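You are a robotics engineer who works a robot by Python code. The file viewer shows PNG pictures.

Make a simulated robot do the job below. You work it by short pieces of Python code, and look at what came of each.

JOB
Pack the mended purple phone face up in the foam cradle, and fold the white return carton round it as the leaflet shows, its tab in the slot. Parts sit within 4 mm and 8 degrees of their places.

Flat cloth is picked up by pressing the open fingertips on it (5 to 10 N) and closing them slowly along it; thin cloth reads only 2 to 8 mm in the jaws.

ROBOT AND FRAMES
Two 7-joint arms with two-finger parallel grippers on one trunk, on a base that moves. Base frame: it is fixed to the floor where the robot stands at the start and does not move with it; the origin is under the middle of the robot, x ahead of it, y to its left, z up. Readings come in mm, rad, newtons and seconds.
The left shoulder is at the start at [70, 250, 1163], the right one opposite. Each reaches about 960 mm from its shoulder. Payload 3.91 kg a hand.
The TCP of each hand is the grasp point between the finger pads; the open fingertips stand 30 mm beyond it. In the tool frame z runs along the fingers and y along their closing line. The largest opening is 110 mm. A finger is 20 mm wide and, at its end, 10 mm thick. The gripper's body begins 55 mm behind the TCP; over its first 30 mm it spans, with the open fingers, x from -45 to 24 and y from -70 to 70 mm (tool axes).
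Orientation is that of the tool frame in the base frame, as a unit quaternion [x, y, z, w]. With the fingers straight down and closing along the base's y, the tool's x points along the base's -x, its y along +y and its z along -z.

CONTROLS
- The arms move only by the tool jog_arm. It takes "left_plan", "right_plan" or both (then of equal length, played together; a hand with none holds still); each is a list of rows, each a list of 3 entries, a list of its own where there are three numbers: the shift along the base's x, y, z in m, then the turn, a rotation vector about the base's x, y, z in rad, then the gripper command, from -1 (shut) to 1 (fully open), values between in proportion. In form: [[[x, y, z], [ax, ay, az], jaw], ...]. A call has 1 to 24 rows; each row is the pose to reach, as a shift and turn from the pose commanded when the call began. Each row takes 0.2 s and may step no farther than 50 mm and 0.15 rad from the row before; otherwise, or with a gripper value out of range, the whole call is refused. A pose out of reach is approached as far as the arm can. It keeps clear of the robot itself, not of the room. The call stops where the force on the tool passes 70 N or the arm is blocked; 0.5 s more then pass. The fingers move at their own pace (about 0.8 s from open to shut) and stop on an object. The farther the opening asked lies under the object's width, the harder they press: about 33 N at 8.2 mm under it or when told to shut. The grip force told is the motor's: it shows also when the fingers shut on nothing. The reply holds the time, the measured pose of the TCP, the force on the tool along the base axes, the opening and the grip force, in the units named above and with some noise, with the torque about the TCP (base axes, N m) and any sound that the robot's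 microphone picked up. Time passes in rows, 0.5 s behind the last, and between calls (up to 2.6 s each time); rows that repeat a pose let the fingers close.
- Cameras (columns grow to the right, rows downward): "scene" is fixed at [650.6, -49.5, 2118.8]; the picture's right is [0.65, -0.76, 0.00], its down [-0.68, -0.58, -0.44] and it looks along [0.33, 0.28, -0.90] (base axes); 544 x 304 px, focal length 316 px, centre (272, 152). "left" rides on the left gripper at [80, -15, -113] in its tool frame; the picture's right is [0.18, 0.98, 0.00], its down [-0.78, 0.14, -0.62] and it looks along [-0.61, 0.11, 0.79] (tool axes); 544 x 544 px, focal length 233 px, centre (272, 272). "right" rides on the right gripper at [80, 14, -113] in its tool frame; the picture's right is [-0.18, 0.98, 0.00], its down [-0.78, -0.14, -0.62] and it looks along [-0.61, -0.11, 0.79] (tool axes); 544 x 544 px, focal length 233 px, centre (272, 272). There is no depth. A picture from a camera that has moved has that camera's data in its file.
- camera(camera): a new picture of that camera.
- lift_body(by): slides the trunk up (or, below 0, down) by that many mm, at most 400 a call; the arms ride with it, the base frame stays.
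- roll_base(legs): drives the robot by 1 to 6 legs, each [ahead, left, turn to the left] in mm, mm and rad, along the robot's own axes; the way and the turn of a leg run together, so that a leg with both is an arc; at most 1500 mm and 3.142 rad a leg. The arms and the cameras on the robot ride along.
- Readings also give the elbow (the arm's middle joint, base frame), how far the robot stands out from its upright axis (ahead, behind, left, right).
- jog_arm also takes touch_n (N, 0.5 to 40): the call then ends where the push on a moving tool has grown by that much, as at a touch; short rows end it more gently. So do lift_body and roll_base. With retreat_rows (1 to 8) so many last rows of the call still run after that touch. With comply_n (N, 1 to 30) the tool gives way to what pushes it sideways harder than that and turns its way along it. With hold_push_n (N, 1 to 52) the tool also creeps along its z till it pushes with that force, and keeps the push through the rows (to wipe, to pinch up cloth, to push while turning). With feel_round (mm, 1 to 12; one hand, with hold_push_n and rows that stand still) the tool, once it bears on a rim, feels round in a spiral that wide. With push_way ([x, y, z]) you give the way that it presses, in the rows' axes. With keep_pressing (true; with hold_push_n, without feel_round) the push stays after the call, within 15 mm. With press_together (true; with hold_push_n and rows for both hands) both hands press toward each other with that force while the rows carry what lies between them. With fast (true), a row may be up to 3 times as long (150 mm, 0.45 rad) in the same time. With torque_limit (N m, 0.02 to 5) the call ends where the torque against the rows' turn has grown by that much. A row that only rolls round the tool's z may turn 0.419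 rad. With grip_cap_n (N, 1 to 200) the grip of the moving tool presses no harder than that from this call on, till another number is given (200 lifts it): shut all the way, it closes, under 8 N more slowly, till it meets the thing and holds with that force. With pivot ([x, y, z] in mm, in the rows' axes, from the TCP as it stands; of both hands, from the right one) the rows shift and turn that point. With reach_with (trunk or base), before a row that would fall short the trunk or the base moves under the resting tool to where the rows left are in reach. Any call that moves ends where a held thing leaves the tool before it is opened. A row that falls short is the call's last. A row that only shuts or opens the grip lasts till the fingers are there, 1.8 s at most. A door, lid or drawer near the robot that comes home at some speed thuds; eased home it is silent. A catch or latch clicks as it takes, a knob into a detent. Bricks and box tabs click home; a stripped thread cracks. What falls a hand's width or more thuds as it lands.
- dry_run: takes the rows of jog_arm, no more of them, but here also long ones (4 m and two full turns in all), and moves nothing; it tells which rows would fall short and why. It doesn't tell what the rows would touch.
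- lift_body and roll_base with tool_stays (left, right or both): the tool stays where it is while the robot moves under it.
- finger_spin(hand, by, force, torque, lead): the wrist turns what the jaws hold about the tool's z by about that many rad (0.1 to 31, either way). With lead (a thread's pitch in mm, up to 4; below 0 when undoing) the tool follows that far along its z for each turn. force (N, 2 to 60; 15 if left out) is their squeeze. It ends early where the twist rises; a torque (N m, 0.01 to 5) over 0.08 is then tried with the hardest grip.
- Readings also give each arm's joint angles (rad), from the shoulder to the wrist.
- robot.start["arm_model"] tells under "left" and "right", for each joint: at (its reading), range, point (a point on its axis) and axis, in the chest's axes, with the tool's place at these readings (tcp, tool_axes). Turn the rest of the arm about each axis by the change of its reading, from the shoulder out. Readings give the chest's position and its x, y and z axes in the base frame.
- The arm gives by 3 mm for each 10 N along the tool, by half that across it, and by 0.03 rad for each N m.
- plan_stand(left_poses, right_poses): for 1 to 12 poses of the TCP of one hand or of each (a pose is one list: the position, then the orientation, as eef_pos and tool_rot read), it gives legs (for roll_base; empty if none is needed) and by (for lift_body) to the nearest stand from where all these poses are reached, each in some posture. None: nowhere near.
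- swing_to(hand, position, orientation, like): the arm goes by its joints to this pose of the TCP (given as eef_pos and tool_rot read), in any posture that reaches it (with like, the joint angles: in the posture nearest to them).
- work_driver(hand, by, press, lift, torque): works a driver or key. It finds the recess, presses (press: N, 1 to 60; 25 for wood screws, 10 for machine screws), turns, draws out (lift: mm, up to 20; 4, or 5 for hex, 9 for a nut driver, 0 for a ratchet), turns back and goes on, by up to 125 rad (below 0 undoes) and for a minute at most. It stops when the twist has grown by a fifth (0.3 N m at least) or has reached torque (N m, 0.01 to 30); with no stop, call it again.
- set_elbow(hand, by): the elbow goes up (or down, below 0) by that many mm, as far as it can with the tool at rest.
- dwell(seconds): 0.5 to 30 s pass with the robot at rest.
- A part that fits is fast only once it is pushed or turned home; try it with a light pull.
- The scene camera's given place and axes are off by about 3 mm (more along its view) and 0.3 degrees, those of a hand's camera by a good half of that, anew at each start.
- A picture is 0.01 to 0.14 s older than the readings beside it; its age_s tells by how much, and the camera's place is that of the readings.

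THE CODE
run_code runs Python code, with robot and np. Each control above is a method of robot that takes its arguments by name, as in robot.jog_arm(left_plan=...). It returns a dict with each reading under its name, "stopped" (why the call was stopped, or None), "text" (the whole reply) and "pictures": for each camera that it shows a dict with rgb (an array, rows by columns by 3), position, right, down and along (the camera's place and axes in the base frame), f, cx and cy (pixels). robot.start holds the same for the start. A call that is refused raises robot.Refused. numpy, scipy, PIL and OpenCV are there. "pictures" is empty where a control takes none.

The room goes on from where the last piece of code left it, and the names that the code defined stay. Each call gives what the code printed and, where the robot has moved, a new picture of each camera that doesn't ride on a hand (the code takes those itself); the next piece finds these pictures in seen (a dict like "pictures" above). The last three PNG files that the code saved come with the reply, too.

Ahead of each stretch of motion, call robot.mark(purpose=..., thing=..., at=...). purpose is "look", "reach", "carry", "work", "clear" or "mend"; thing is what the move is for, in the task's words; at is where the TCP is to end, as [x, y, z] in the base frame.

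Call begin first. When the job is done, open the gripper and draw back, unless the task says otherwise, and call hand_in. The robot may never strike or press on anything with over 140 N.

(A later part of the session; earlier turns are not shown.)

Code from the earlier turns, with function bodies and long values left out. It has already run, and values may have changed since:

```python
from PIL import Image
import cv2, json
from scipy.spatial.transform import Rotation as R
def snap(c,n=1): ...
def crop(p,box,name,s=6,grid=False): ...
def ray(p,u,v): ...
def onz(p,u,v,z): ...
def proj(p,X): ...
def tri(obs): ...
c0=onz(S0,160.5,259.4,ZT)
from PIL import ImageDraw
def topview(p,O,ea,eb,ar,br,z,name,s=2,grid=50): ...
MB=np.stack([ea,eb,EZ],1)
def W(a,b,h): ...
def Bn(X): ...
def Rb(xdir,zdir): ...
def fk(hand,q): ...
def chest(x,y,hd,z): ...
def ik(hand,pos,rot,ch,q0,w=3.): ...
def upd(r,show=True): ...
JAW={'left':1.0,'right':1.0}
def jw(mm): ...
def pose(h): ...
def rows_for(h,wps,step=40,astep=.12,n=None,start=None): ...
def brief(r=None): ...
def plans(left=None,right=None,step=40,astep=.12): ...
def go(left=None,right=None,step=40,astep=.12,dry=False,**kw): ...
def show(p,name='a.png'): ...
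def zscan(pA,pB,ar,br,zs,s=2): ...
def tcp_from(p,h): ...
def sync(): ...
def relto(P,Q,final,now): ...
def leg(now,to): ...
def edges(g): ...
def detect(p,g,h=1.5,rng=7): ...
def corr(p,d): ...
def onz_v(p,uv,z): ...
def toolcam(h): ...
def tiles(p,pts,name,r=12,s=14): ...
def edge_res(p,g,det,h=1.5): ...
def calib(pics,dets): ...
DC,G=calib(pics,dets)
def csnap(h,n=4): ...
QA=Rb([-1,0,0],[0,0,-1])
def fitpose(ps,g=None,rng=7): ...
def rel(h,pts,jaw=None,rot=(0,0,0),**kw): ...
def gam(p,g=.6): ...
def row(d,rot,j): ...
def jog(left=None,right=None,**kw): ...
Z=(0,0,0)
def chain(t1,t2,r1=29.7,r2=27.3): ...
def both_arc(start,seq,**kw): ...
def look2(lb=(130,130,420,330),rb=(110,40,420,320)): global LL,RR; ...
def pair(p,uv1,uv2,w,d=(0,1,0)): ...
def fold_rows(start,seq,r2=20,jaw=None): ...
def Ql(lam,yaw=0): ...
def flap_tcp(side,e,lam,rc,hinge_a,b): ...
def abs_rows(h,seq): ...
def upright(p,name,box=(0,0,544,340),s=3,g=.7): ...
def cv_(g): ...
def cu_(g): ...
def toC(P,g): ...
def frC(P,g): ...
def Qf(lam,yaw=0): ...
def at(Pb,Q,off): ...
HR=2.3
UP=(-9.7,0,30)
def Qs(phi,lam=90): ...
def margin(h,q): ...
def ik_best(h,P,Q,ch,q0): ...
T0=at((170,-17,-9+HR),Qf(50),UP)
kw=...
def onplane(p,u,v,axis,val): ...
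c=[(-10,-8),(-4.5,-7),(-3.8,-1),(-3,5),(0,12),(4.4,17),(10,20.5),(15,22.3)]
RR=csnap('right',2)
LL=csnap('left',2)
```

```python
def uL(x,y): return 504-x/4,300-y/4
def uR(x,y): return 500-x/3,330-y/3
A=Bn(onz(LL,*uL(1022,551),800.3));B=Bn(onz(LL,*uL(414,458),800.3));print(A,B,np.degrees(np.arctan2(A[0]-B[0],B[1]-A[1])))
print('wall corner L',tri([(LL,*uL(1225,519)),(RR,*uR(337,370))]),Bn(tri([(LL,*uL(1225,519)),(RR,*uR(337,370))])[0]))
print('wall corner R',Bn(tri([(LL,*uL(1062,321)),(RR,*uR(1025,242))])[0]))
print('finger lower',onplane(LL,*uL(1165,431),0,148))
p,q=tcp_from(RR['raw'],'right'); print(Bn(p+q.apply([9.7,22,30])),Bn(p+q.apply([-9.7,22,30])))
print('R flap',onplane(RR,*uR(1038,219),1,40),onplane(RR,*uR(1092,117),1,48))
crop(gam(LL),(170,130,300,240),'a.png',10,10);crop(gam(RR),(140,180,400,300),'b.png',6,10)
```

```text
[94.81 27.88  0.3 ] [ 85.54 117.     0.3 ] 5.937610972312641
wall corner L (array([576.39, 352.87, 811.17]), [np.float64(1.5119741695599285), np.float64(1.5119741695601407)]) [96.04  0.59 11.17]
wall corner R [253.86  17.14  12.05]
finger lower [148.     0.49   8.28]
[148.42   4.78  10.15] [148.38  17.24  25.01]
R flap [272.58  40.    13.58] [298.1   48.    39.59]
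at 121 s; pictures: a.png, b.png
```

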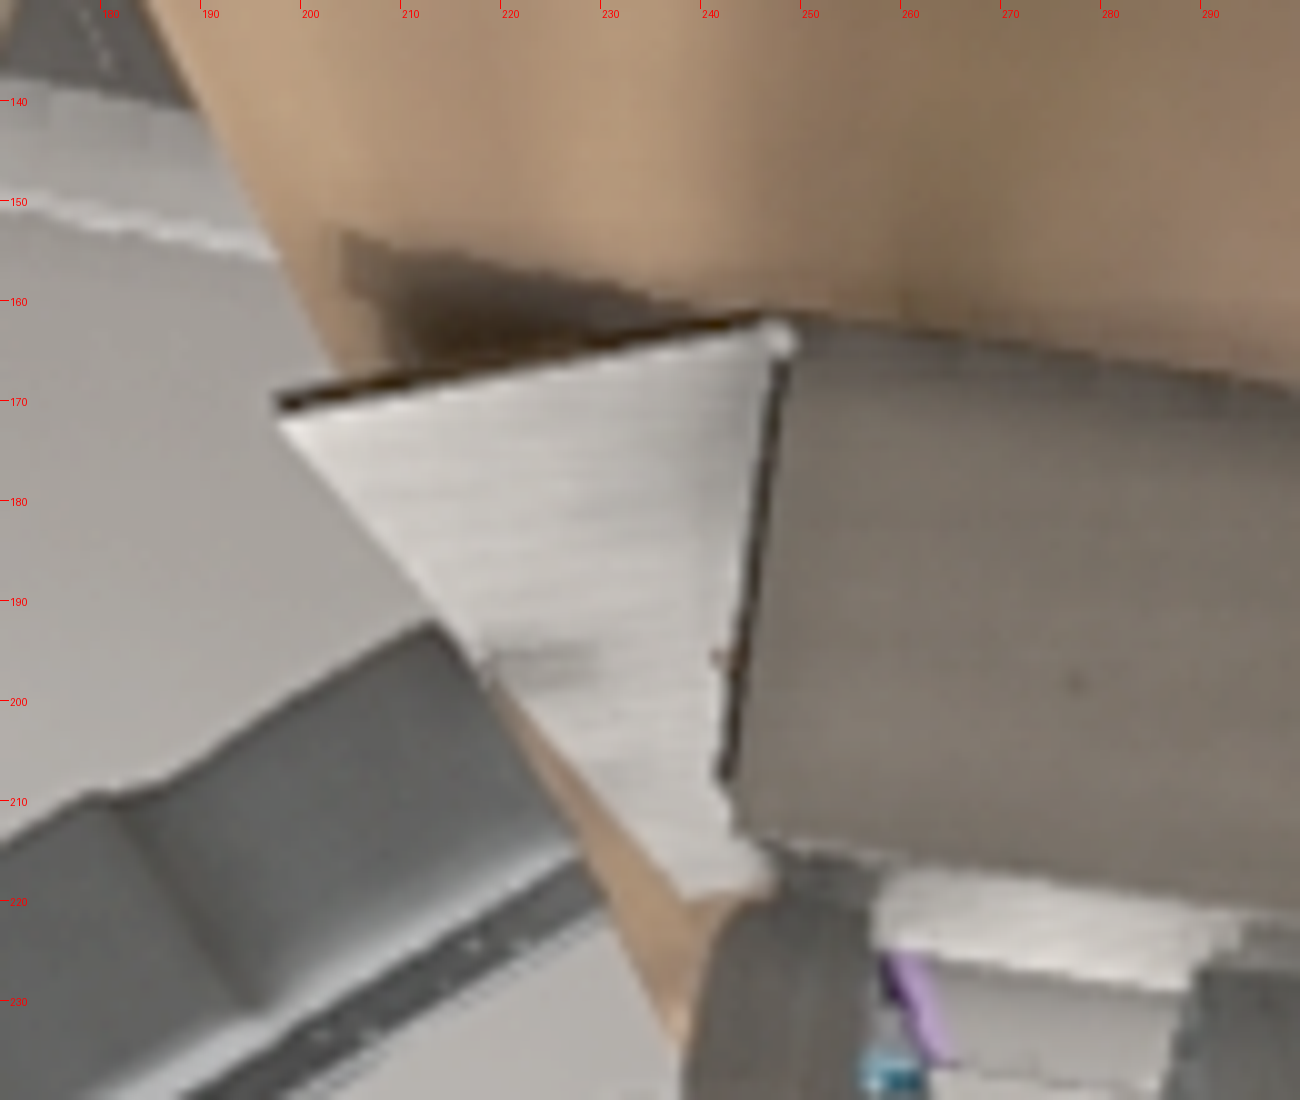

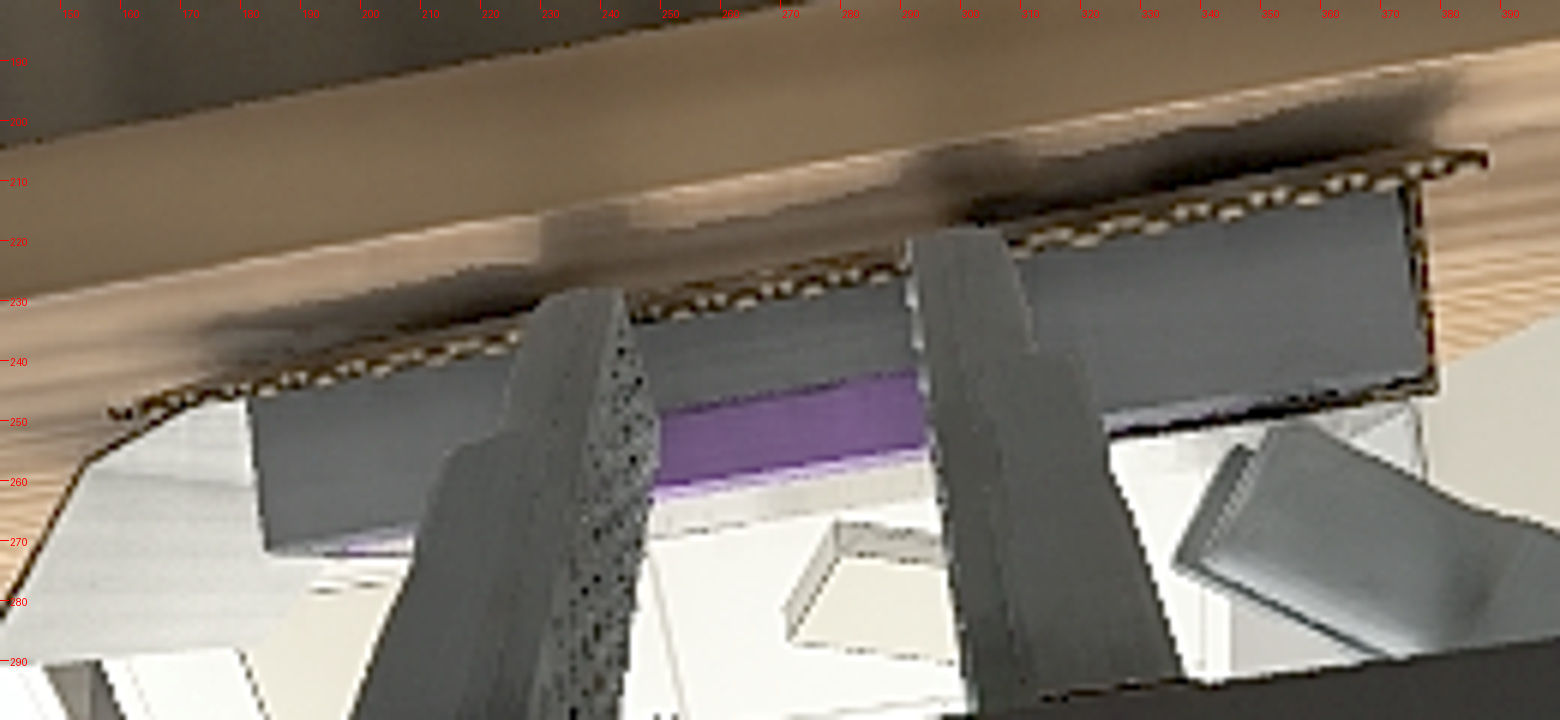

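```python
sync()
g=np.r_[168,81,np.radians(6),G[3:]]
def Qlr(lam,roll,yaw): return R.from_rotvec([0,0,np.radians(yaw)])*R.from_rotvec(MB@np.array([np.radians(roll),0,0]))*Ql(lam)
def Lpose(u,v,h,w,lam,roll,g,yaw=None):
    """front finger's lower corner (its middle across) at carton (u,v,h)"""
    Q=Qlr(lam,roll,np.degrees(g[2]) if yaw is None else yaw); return at(frC((u,v,h),g),Q,(9.7,-w/2-4,30)),Q,jw(w)
RO=np.array([0,3,2.5])  # right hand's frame minus left hand's
def Rpose(u,v,h,w,lam,g,off=UP,yaw=None):
    Q=Qf(lam,np.degrees(g[2]) if yaw is None else yaw); return at(frC((u,v,h),g)+RO,Q,off),Q,jw(w)
p,q=pose('left'); print('now',toC(Bn(p+q.apply([9.7,-14,30])),g))
p,q=pose('right'); print('now',toC(Bn(p+q.apply(UP))-RO,g))
SL=[Lpose(-60,-35,30,20,55,0,g,0),Lpose(-59,-31,31,34,55,0,g,1.5),Lpose(-58,-30,31,50,55,0,g,3),Lpose(-57,-30,31,66,55,0,g,4.5),Lpose(-57,-30,31,80,55,0,g,6),Lpose(-57,-30,31,80,55,-1,g),Lpose(-57,-30,30.5,80,55,-4.5,g),Lpose(-57,-30,30,80,55,-8,g)]
SR=[Rpose(-3,-72,23,30,48,g,yaw=0),Rpose(-5,-80,22,40,43,g,yaw=1),Rpose(-8,-83,19,56,38,g,yaw=2),Rpose(-10,-84,15,56,33,g,yaw=3),Rpose(-12,-84,12,56,28,g,yaw=4),Rpose(-14,-84,9,56,23,g,yaw=5),Rpose(-15,-83,7,56,18,g),Rpose(-15,-82,6.5,56,15,g)]
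l,r=abs_rows('left',SL),abs_rows('right',SR)
t=robot.dry_run(left_plan=l,right_plan=r)['text'];print(t)
if t.startswith('every'):
    robot.mark(purpose='mend',thing='carton front wall',at=[float(v) for v in W(*SR[-1][0])])
    jog(l,r)
    RR=csnap('right',2); print(Bn(tcp_from(RR['raw'],'right')[0])); upright(RR,'b.png',(60,60,500,330),3)
    LL=csnap('left',2); print(Bn(tcp_from(LL['raw'],'left')[0])); upright(LL,'a.png',(60,80,504,300),4)
```

```text
now [-61.05 -39.58  30.44]
now [ -4.61 -66.62  22.55]
every row is in reach
t 123.0 stopped: None
left B [89.57 90.21 49.1 ] x [-0.562, -0.173, -0.809] z [0.821, -0.004, -0.57] F [ 0.67 -0.01  8.3 ] w 80.0 gf 0.9 q [ 0.55  0.88 -0.84  1.95  1.71 -0.97 -0.77]
right B [163.04 -20.01  31.9 ] x [0.102, -0.961, -0.259] z [-0.023, 0.258, -0.966] F [ 0.04 -0.09  0.5 ] w 55.8 gf 0.0 q [ 1.63  0.05 -2.05  2.08 -2.02  1.24 -1.1 ]
left joints allow a turn about the tool's z of : [2.094, -3.84]
right joints allow a turn about the tool's z of : [4.712, -2.094]
[164.   -18.48  34.58]
[90.21 89.87 48.68]
at 123 s; pictures: scene, b.png, a.png
```

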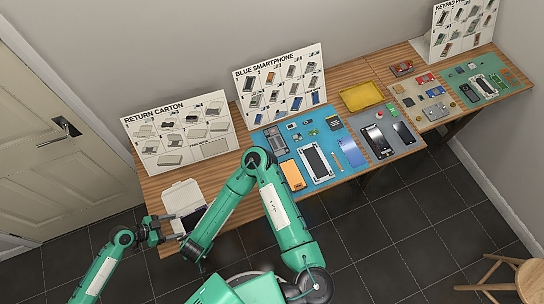

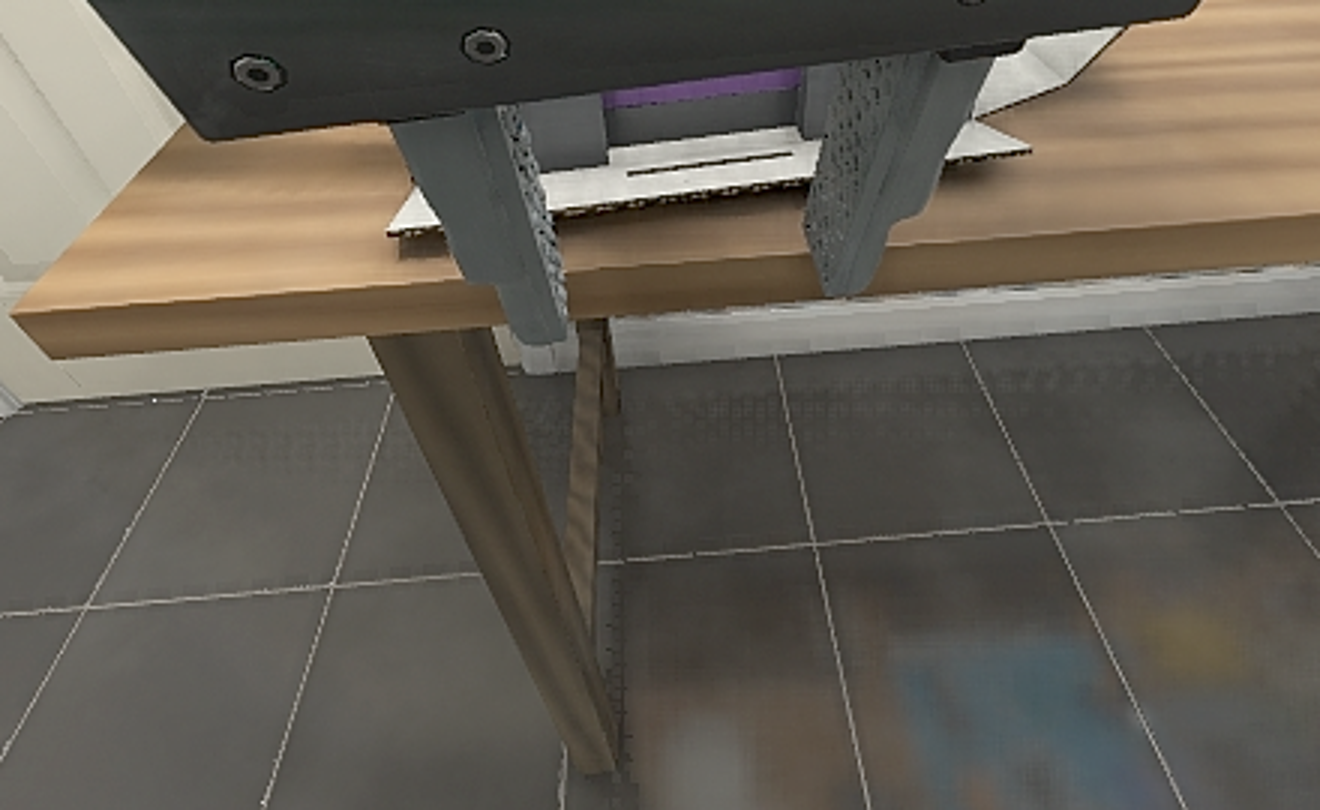

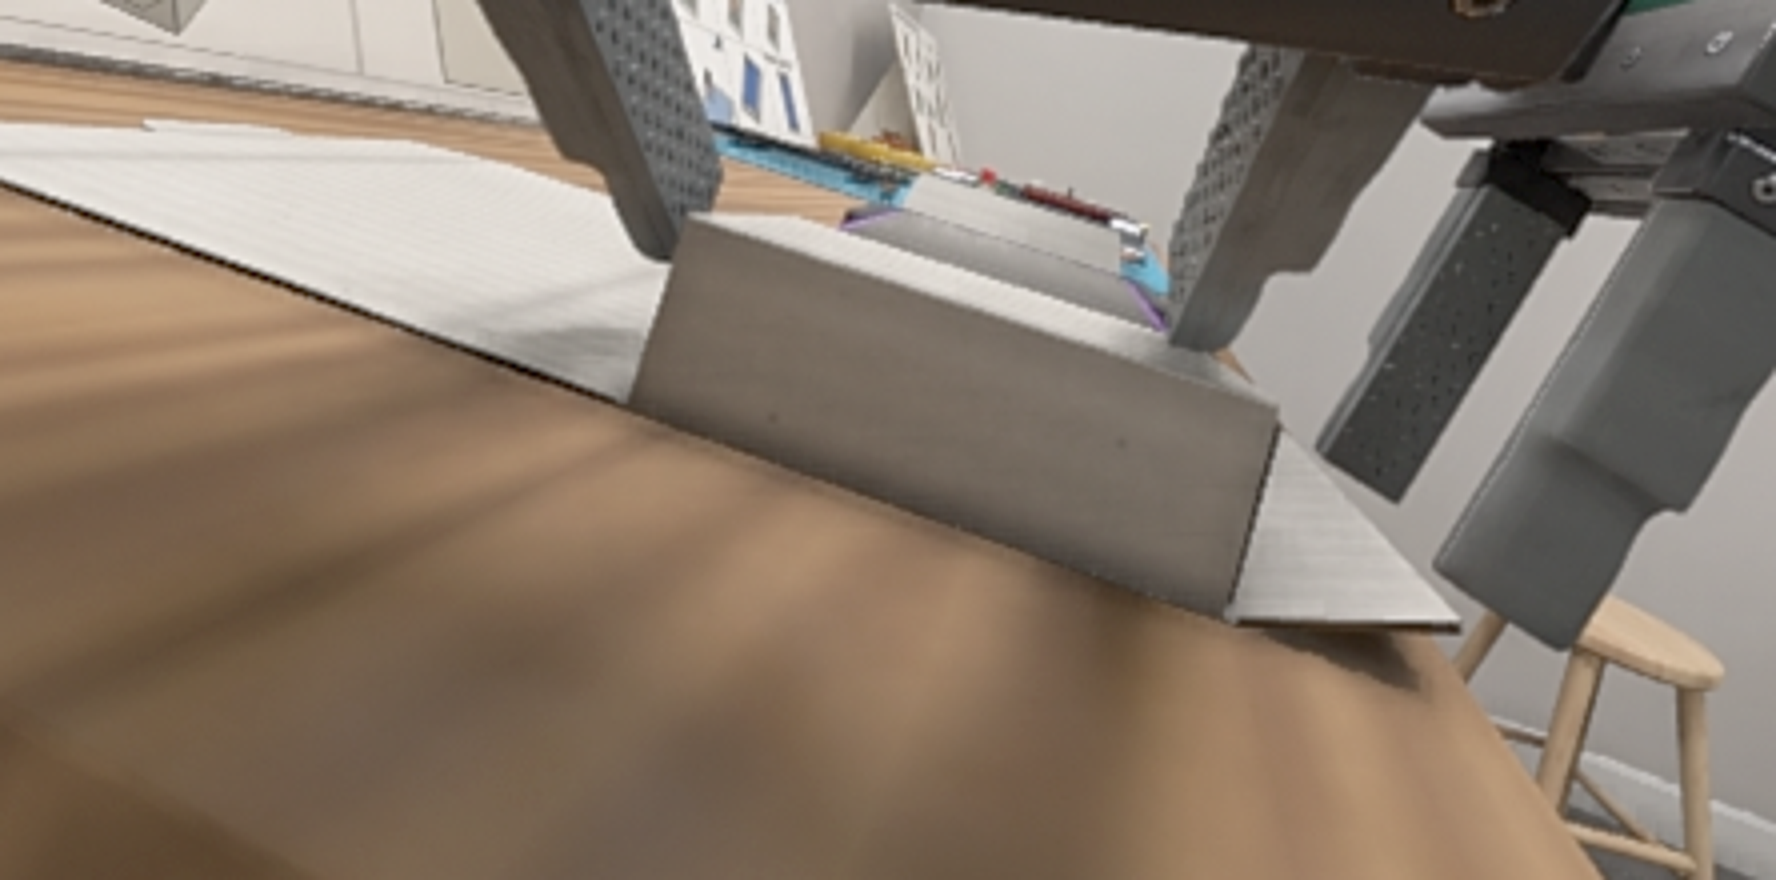

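```python
A=Bn(onz(LL,*uL(1226,620),800.3));B=Bn(onz(LL,*uL(630,405),800.3));print(A,B,np.linalg.norm(A-B),np.degrees(np.arctan2(A[0]-B[0],B[1]-A[1])))
print(pair(LL,uL(1226,620),uL(630,405),88,cv_(g)),toC(pair(LL,uL(1226,620),uL(630,405),88,cv_(g)),g))
C1=Bn(tri([(LL,*uL(1461,627)),(RR,*uR(387,235))])[0]);C2=Bn(tri([(LL,*uL(1282,425)),(RR,*uR(1032,151))])[0]); print(C1)
E1=Bn(onz(RR,*uR(387,235),813));E2=Bn(onz(RR,*uR(1032,151),813));print(E1,E2,np.linalg.norm(E1-E2),np.degrees(np.arctan2(*(E2-E1)[[1,0]])))
print(toC(pair(RR,uR(387,235),uR(1032,151),161.8,cu_(g))-RO,g))
p,q=tcp_from(LL['raw'],'left'); print('rear pad',toC(Bn(p+q.apply([9.7,40,30])),g),'front',toC(Bn(p+q.apply([9.7,-44,30])),g))
p,q=tcp_from(RR['raw'],'right'); print('right corner',toC(Bn(p+q.apply(UP))-RO,g))
```

```text
[90.51 33.01  0.3 ] [ 84.36 121.36   0.3 ] 88.56250542871594 3.9781114623553395
[86.71 76.65  0.59] [-81.3    4.17   0.59]
[92.15  5.81 10.31]
[93.88  3.61 13.  ] [252.27  17.46  13.  ] 158.99256131076783 4.998303332743357
[ -1.68 -71.61   8.86]
rear pad [-57.39  52.78  17.89] front [-57.7  -30.32  30.14]
right corner [-14.57 -84.35   5.62]
at 123 s; pictures: none, as the robot has not moved
```

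```python
sync()
g=np.r_[167.5,83,np.radians(4.3),G[3:]]
path=[(35,5.6,15),(29,5.6,15),(26.3,6.3,16),(23.7,9.8,20),(19,13.8,26),(13,17.8,32),(8.3,20.5,38),(4.5,22,42),(4.5,22,42),(4.5,22,42)]
SR=[Rpose(-16,-45.5-d,h,56,lam,g) for d,h,lam in path]
l=[row(Z,Z,jw(72))]*len(SR); r=abs_rows('right',SR)
robot.mark(purpose='work',thing='carton front wall',at=[float(v) for v in W(*SR[-1][0])])
jog(l,r)
RR=csnap('right',2); print(Bn(tcp_from(RR['raw'],'right')[0])); upright(RR,'b.png',(60,60,500,330),3)
LL=csnap('left',2); print(Bn(tcp_from(LL['raw'],'left')[0])); upright(LL,'a.png',(60,80,504,300),4)
```

```text
t 125.0 stopped: None
left B [88.73 92.14 48.8 ] x [-0.559, -0.179, -0.809] z [0.823, -0.002, -0.568] F [-1.55  1.8   9.6 ] w 72.5 gf 1.6 q [ 0.56  0.87 -0.84  1.95  1.71 -0.97 -0.77]
right B [156.37   6.35  36.3 ] x [0.06, -0.748, -0.661] z [-0.053, 0.659, -0.75] F [ 0.28 -4.65 -1.8 ] w 55.8 gf 0.0 q [ 1.64 -0.09 -2.18  2.12 -2.44  1.5  -0.78]
left_mean force : [0.76, 2.16, 9.04]
right_mean force : [-1.54, -4.38, -1.64]
left joints allow a turn about the tool's z of : [2.094, -3.84]
right joints allow a turn about the tool's z of : [4.363, -1.396]
[157.     6.68  39.3 ]
[89.07 90.78 49.35]
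at 125 s; pictures: scene, b.png, a.png
```

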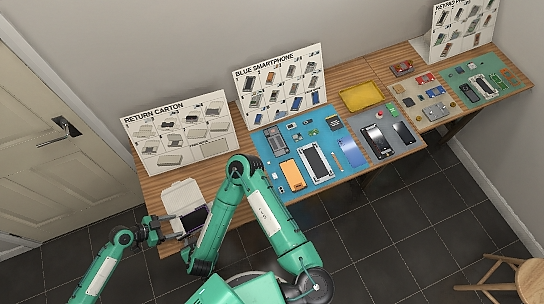

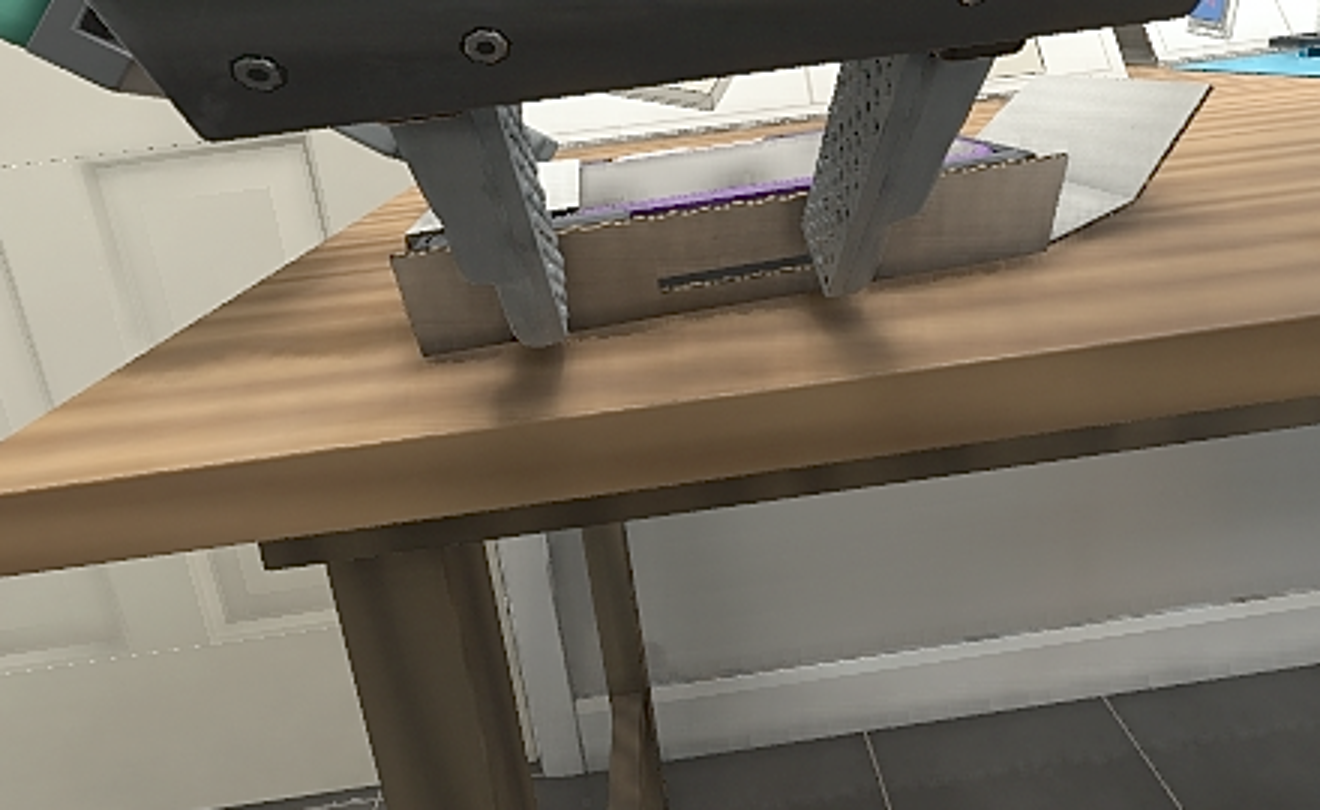

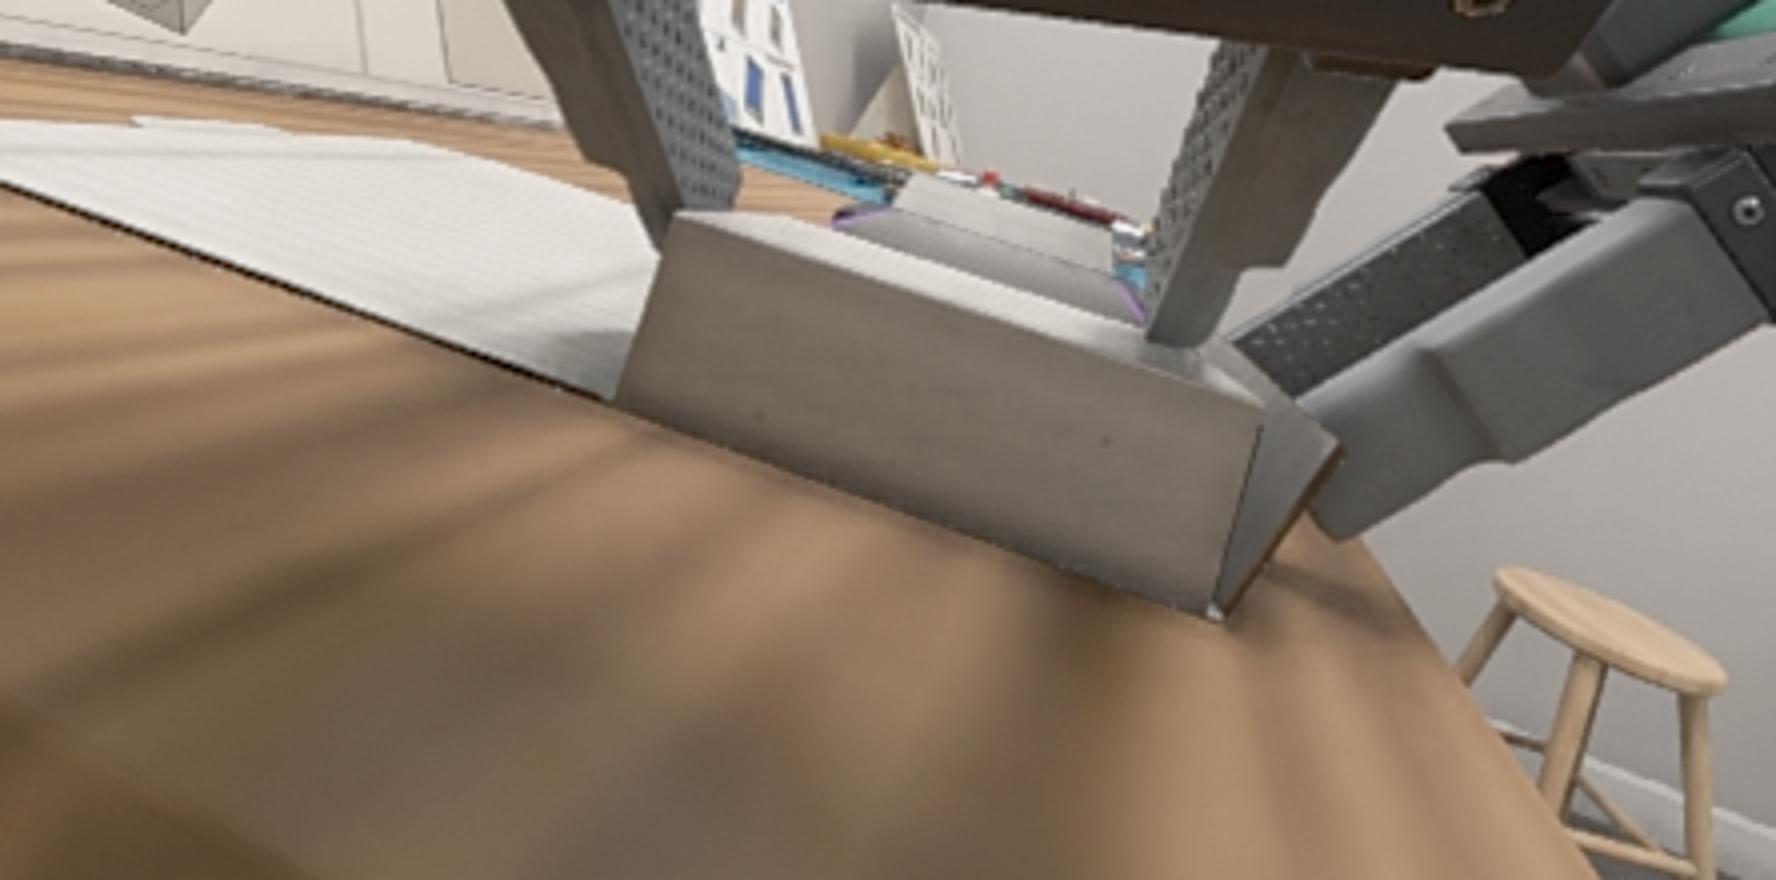

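```python
v=np.array(cv_(g))
rel('right',[tuple(v*d+[0,0,min(d*.15,.8)]) for d in (2,4,6,7.5,8.5,9.5,10.5,11.5,12.5)],touch_n=6)
r=robot.dwell(seconds=1); upd(r,False); brief(r)
RR=csnap('right',2); print(Bn(tcp_from(RR['raw'],'right')[0])); upright(RR,'b.png',(60,60,500,330),3)
LL=csnap('left',2); print(Bn(tcp_from(LL['raw'],'left')[0])); upright(LL,'a.png',(60,80,504,300),4)
```

```text
t 127.0 stopped: stopped in row 7 (right hand): the force on the tool changed by as much as was asked; the commanded pose now lies on the row's line, as far along as the tool got
left B [88.96 93.26 50.1 ] x [-0.558, -0.184, -0.809] z [0.823, 0.001, -0.568] F [-0.78  3.41  1.7 ] w 72.2 gf 2.0 q [ 0.56  0.87 -0.84  1.95  1.71 -0.97 -0.76]
right B [157.27  12.47  37.3 ] x [0.063, -0.746, -0.663] z [-0.055, 0.661, -0.748] F [ 0.74 -2.2   0.1 ] w 55.8 gf 0.1 q [ 1.64 -0.08 -2.18  2.12 -2.44  1.49 -0.79]
right joints allow a turn about the tool's z of : [4.363, -1.396]
stopped in row 7 (right hand) : the force on the tool changed by as much as was asked; the commanded pose now lies on the row's line, as far along as the tool got
t 128.0 stopped: None
left B [89.01 93.17 50.2 ] x [-0.557, -0.183, -0.81] z [0.824, 0.003, -0.567] F [0.21 3.44 1.9 ] w 72.2 gf 2.2 q [ 0.56  0.87 -0.84  1.95  1.71 -0.97 -0.76]
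right B [157.27  12.47  37.3 ] x [0.065, -0.745, -0.664] z [-0.058, 0.662, -0.748] F [ 0.47 -2.55  0.6 ] w 55.8 gf 0.0 q [ 1.64 -0.08 -2.18  2.12 -2.44  1.49 -0.79]
left_mean force : [1.46, 3.08, 1.46]
right_mean force : [-1.38, -3.09, -0.16]
[156.93  14.11  39.62]
[88.39 90.75 49.69]
at 128 s; pictures: scene, b.png, a.png
```

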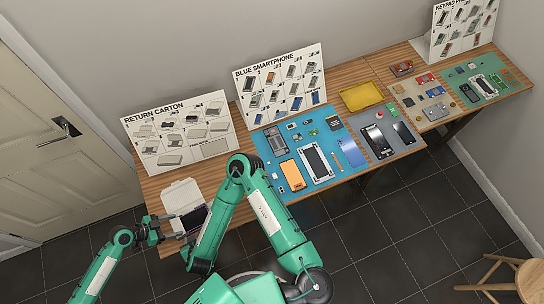

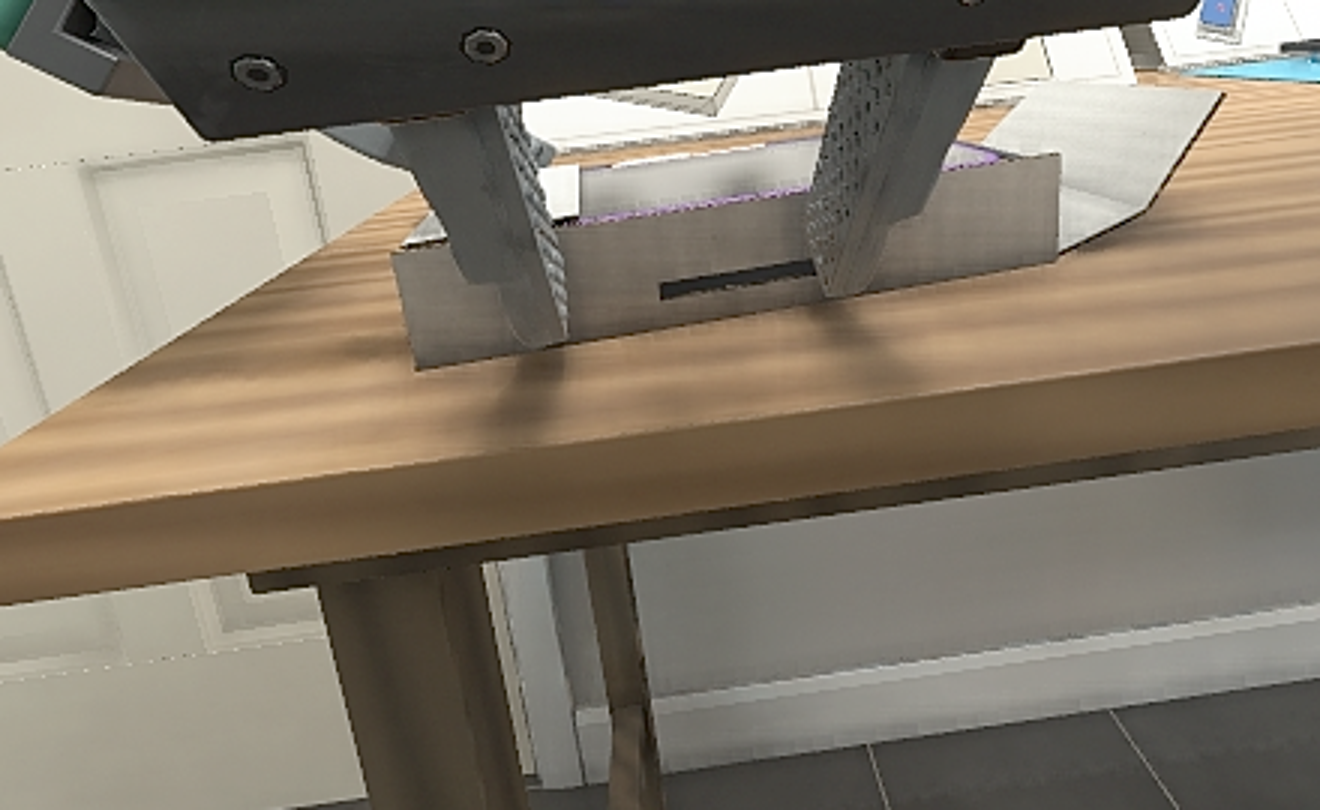

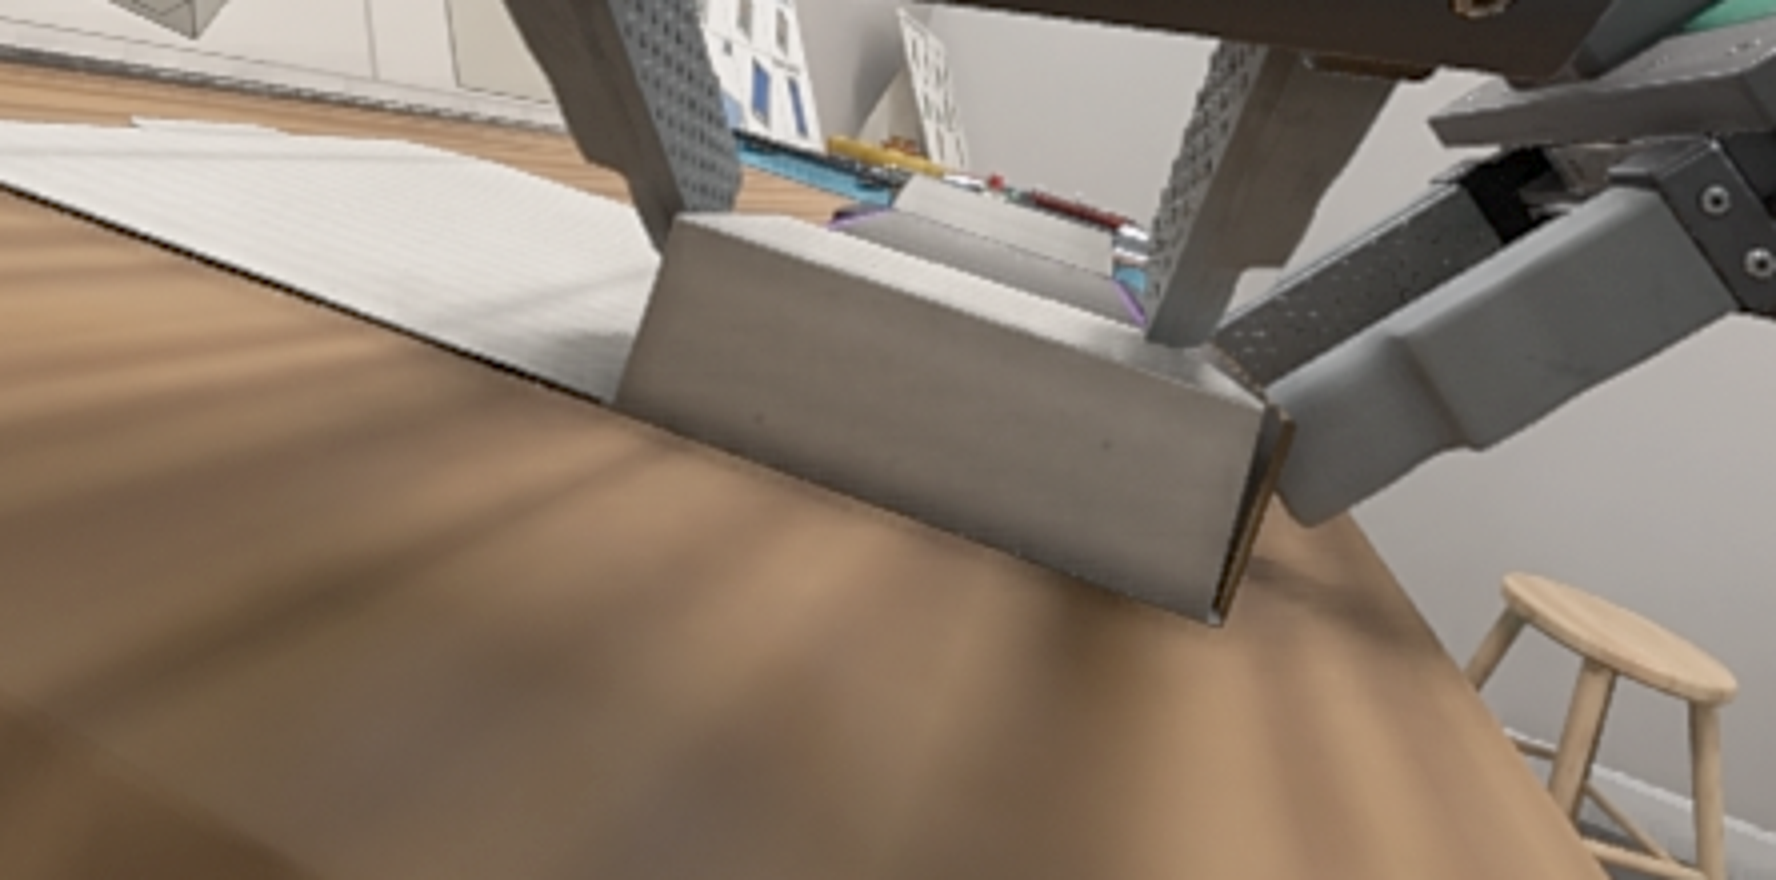

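```python
ds=[(1.5,0),(2.8,0),(2.8,0),(-1,0),(-6,-.7),(-11,-2.5),(-17,-4.5),(-26,-4.5)]
jog([row((0,0,-1.8),Z,JAW['left'])]*len(ds),[row(v*d+[0,0,z],Z,JAW['right']) for d,z in ds])
LL=csnap('left',2); print(Bn(tcp_from(LL['raw'],'left')[0])); upright(LL,'a.png',(60,80,504,300),4)
RR=csnap('right',2); print(Bn(tcp_from(RR['raw'],'right')[0])); upright(RR,'b.png',(60,60,500,330),3)
def sideview(p,g,u,vr,hr,name,s=8,off=np.zeros(3),gm=.7):
    """picture laid on the carton's plane u=const; v to the right, h up"""
    V,H=np.meshgrid(vr[0]+(np.arange(int((vr[1]-vr[0])*s))+.5)/s, hr[1]-(np.arange(int((hr[1]-hr[0])*s))+.5)/s)
    P=frC(np.stack([np.full(V.size,u),V.ravel(),H.ravel()],1),g)+off
    uv=proj(p,c0+P@MB.T).reshape(*V.shape,2)-.5
    im=Image.fromarray(cv2.remap(gam(p,gm)['rgb'],uv[...,0].astype(np.float32),uv[...,1].astype(np.float32),cv2.INTER_CUBIC)); d=ImageDraw.Draw(im)
    for a in range(int(np.ceil(vr[0]/10))*10,int(vr[1]),10):
        d.text(((a-vr[0])*s+2,2),str(a),fill=(255,0,0))
        for b in range(int(np.ceil(hr[0]/10))*10,int(hr[1]),10):
            x,y=(a-vr[0])*s,(hr[1]-b)*s; d.line([(x-3,y),(x+3,y)],fill=(255,0,0));d.line([(x,y-3),(x,y+3)],fill=(255,0,0)); d.text((2,y+2),str(b),fill=(255,0,0))
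    im.save(name)
sideview(LL,g,-81,(-90,90),(-10,50),'c.png')
```

```text
t 130.1 stopped: None
left B [87.45 94.52 50.5 ] x [-0.555, -0.185, -0.811] z [0.825, 0.004, -0.566] F [-1.41  1.98  6.1 ] w 72.1 gf 1.6 q [ 0.55  0.88 -0.84  1.95  1.71 -0.97 -0.77]
right B [158.45 -12.01  34.  ] x [0.06, -0.743, -0.667] z [-0.054, 0.665, -0.745] F [0.49 0.13 0.8 ] w 55.8 gf 0.0 q [ 1.62 -0.11 -2.19  2.15 -2.45  1.55 -0.73]
left joints allow a turn about the tool's z of : [2.094, -3.84]
right joints allow a turn about the tool's z of : [4.189, -1.222]
[88.56 92.32 49.84]
[158.71 -11.22  36.24]
at 130 s; pictures: scene, a.png, b.png, c.png
```

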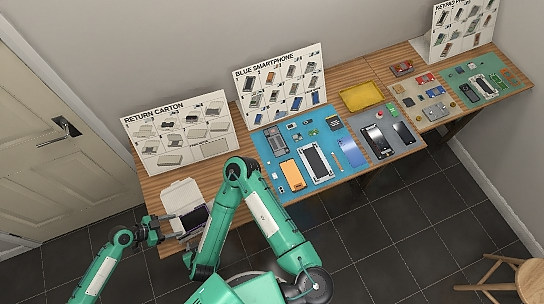

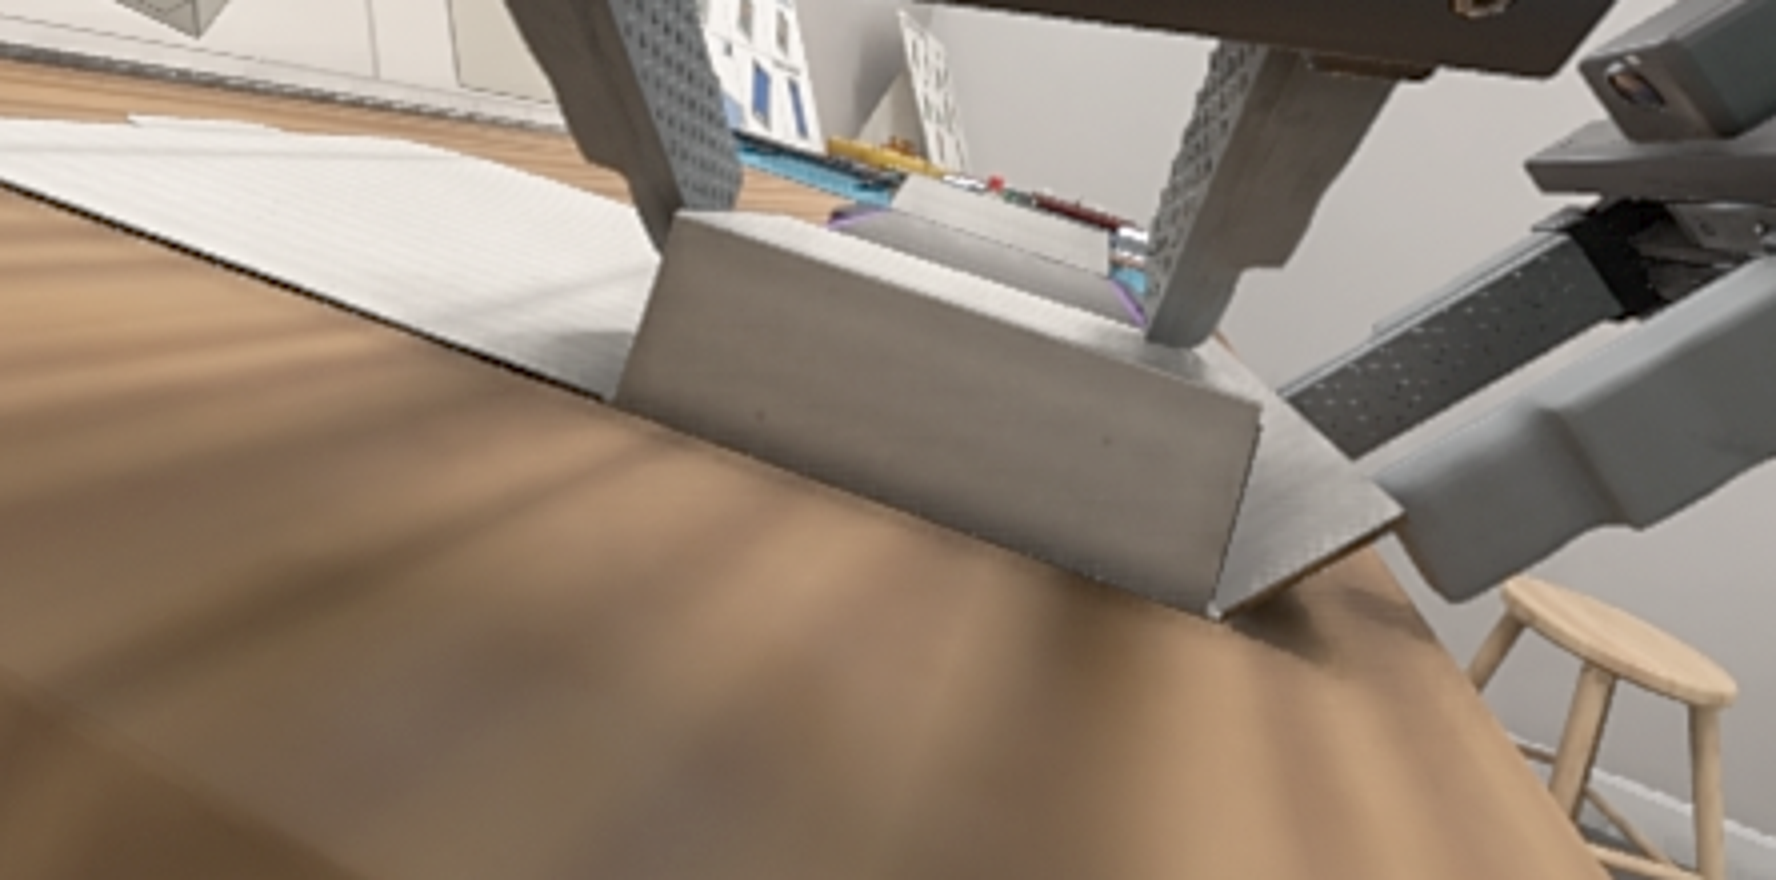

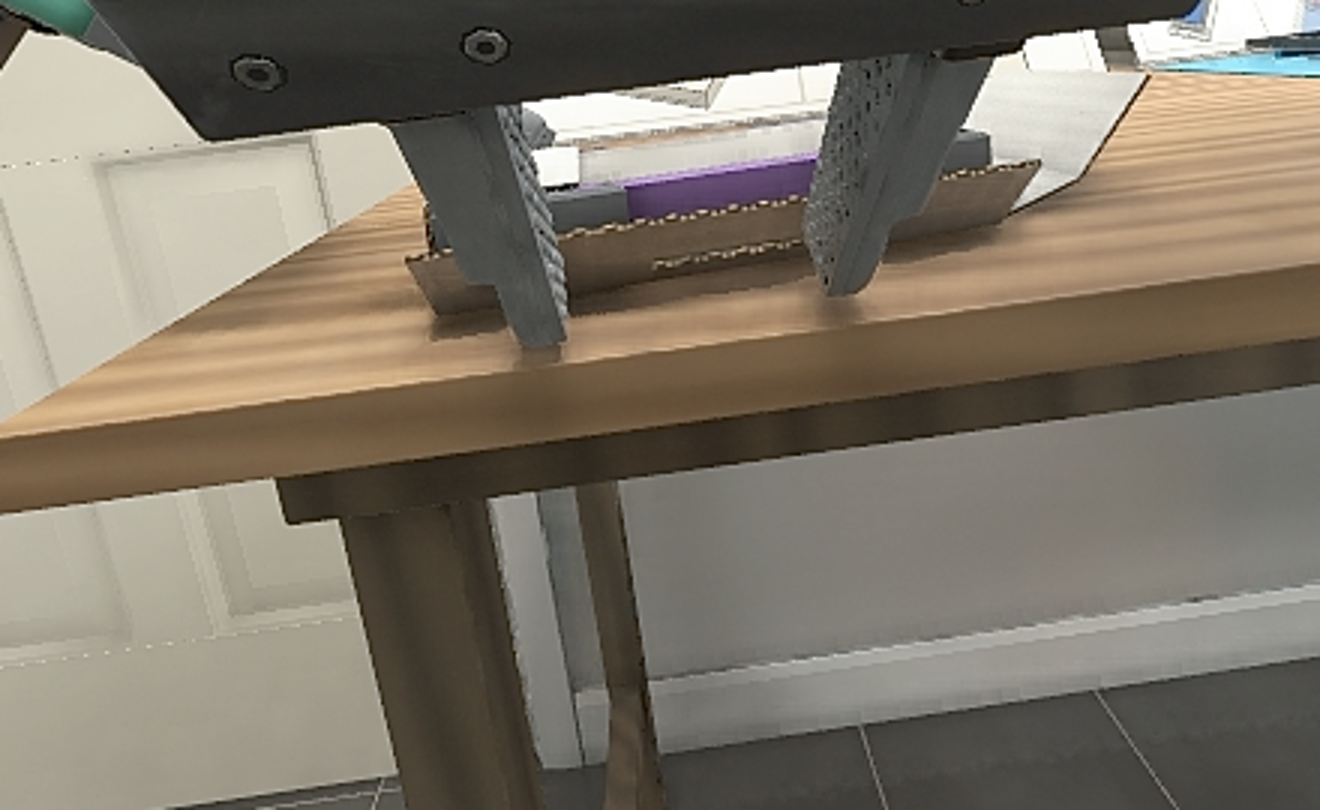

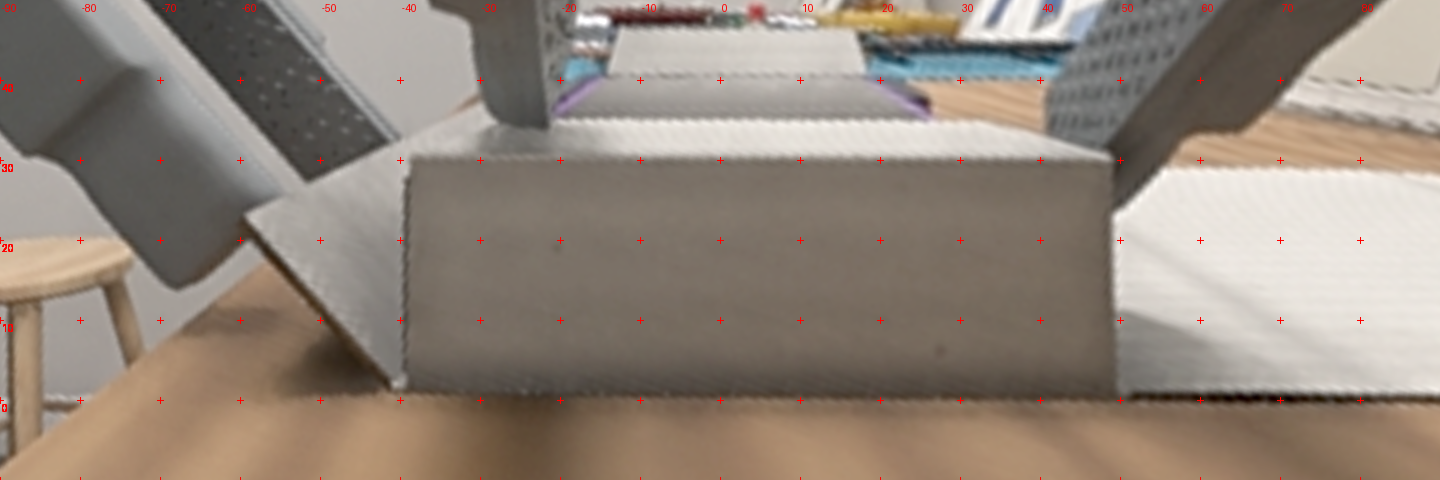

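```python
sync()
g=np.r_[167,87.5,np.radians(4.3),G[3:]]
NEAR=(9.7,0,30)
def wp(s): return (W(*s[0]),s[1],s[2])
way=[Rpose(-10,-76,50,56,36,g),Rpose(0,-45,72,56,27,g),Rpose(5,90,62,56,8,g),Rpose(0,195,16,56,0,g,NEAR)]
robot.mark(purpose='reach',thing='carton lid tab',at=[float(v) for v in W(*Rpose(0,195,0,56,0,g,NEAR)[0])])
go(right=[wp(s) for s in way],step=30)
RR=csnap('right',4); print(Bn(tcp_from(RR['raw'],'right')[0])); show(RR,'a.png')
gR=fitpose([RR],np.r_[167,90,g[2],G[3:]])
topview(RR,W(gR[0],gR[1],0),MB@cu_(gR),MB@np.array(cv_(gR)),(-90,90),(140,230),803.7,'b.png',9,10)
```

```text
t 133.5 stopped: None
left B [87.99 94.34 50.5 ] x [-0.555, -0.183, -0.812] z [0.825, 0.002, -0.564] F [-0.35  1.39  5.6 ] w 72.1 gf 1.0 q [ 0.55  0.88 -0.84  1.95  1.71 -0.97 -0.77]
right B [150.71 294.54  46.5 ] x [0.074, -0.997, -0.005] z [-0.004, 0.005, -1.0] F [-0.17  0.58  0.1 ] w 55.8 gf 0.1 q [ 1.5  -0.06 -1.85  0.9  -1.45  1.3  -2.27]
right joints allow a turn about the tool's z of : [5.411, -0.698]
[150.82 294.44  47.56]
pose [166.68  92.42] deg 6.06 n [47] rms 0.63
at 133 s; pictures: scene, a.png, b.png
```

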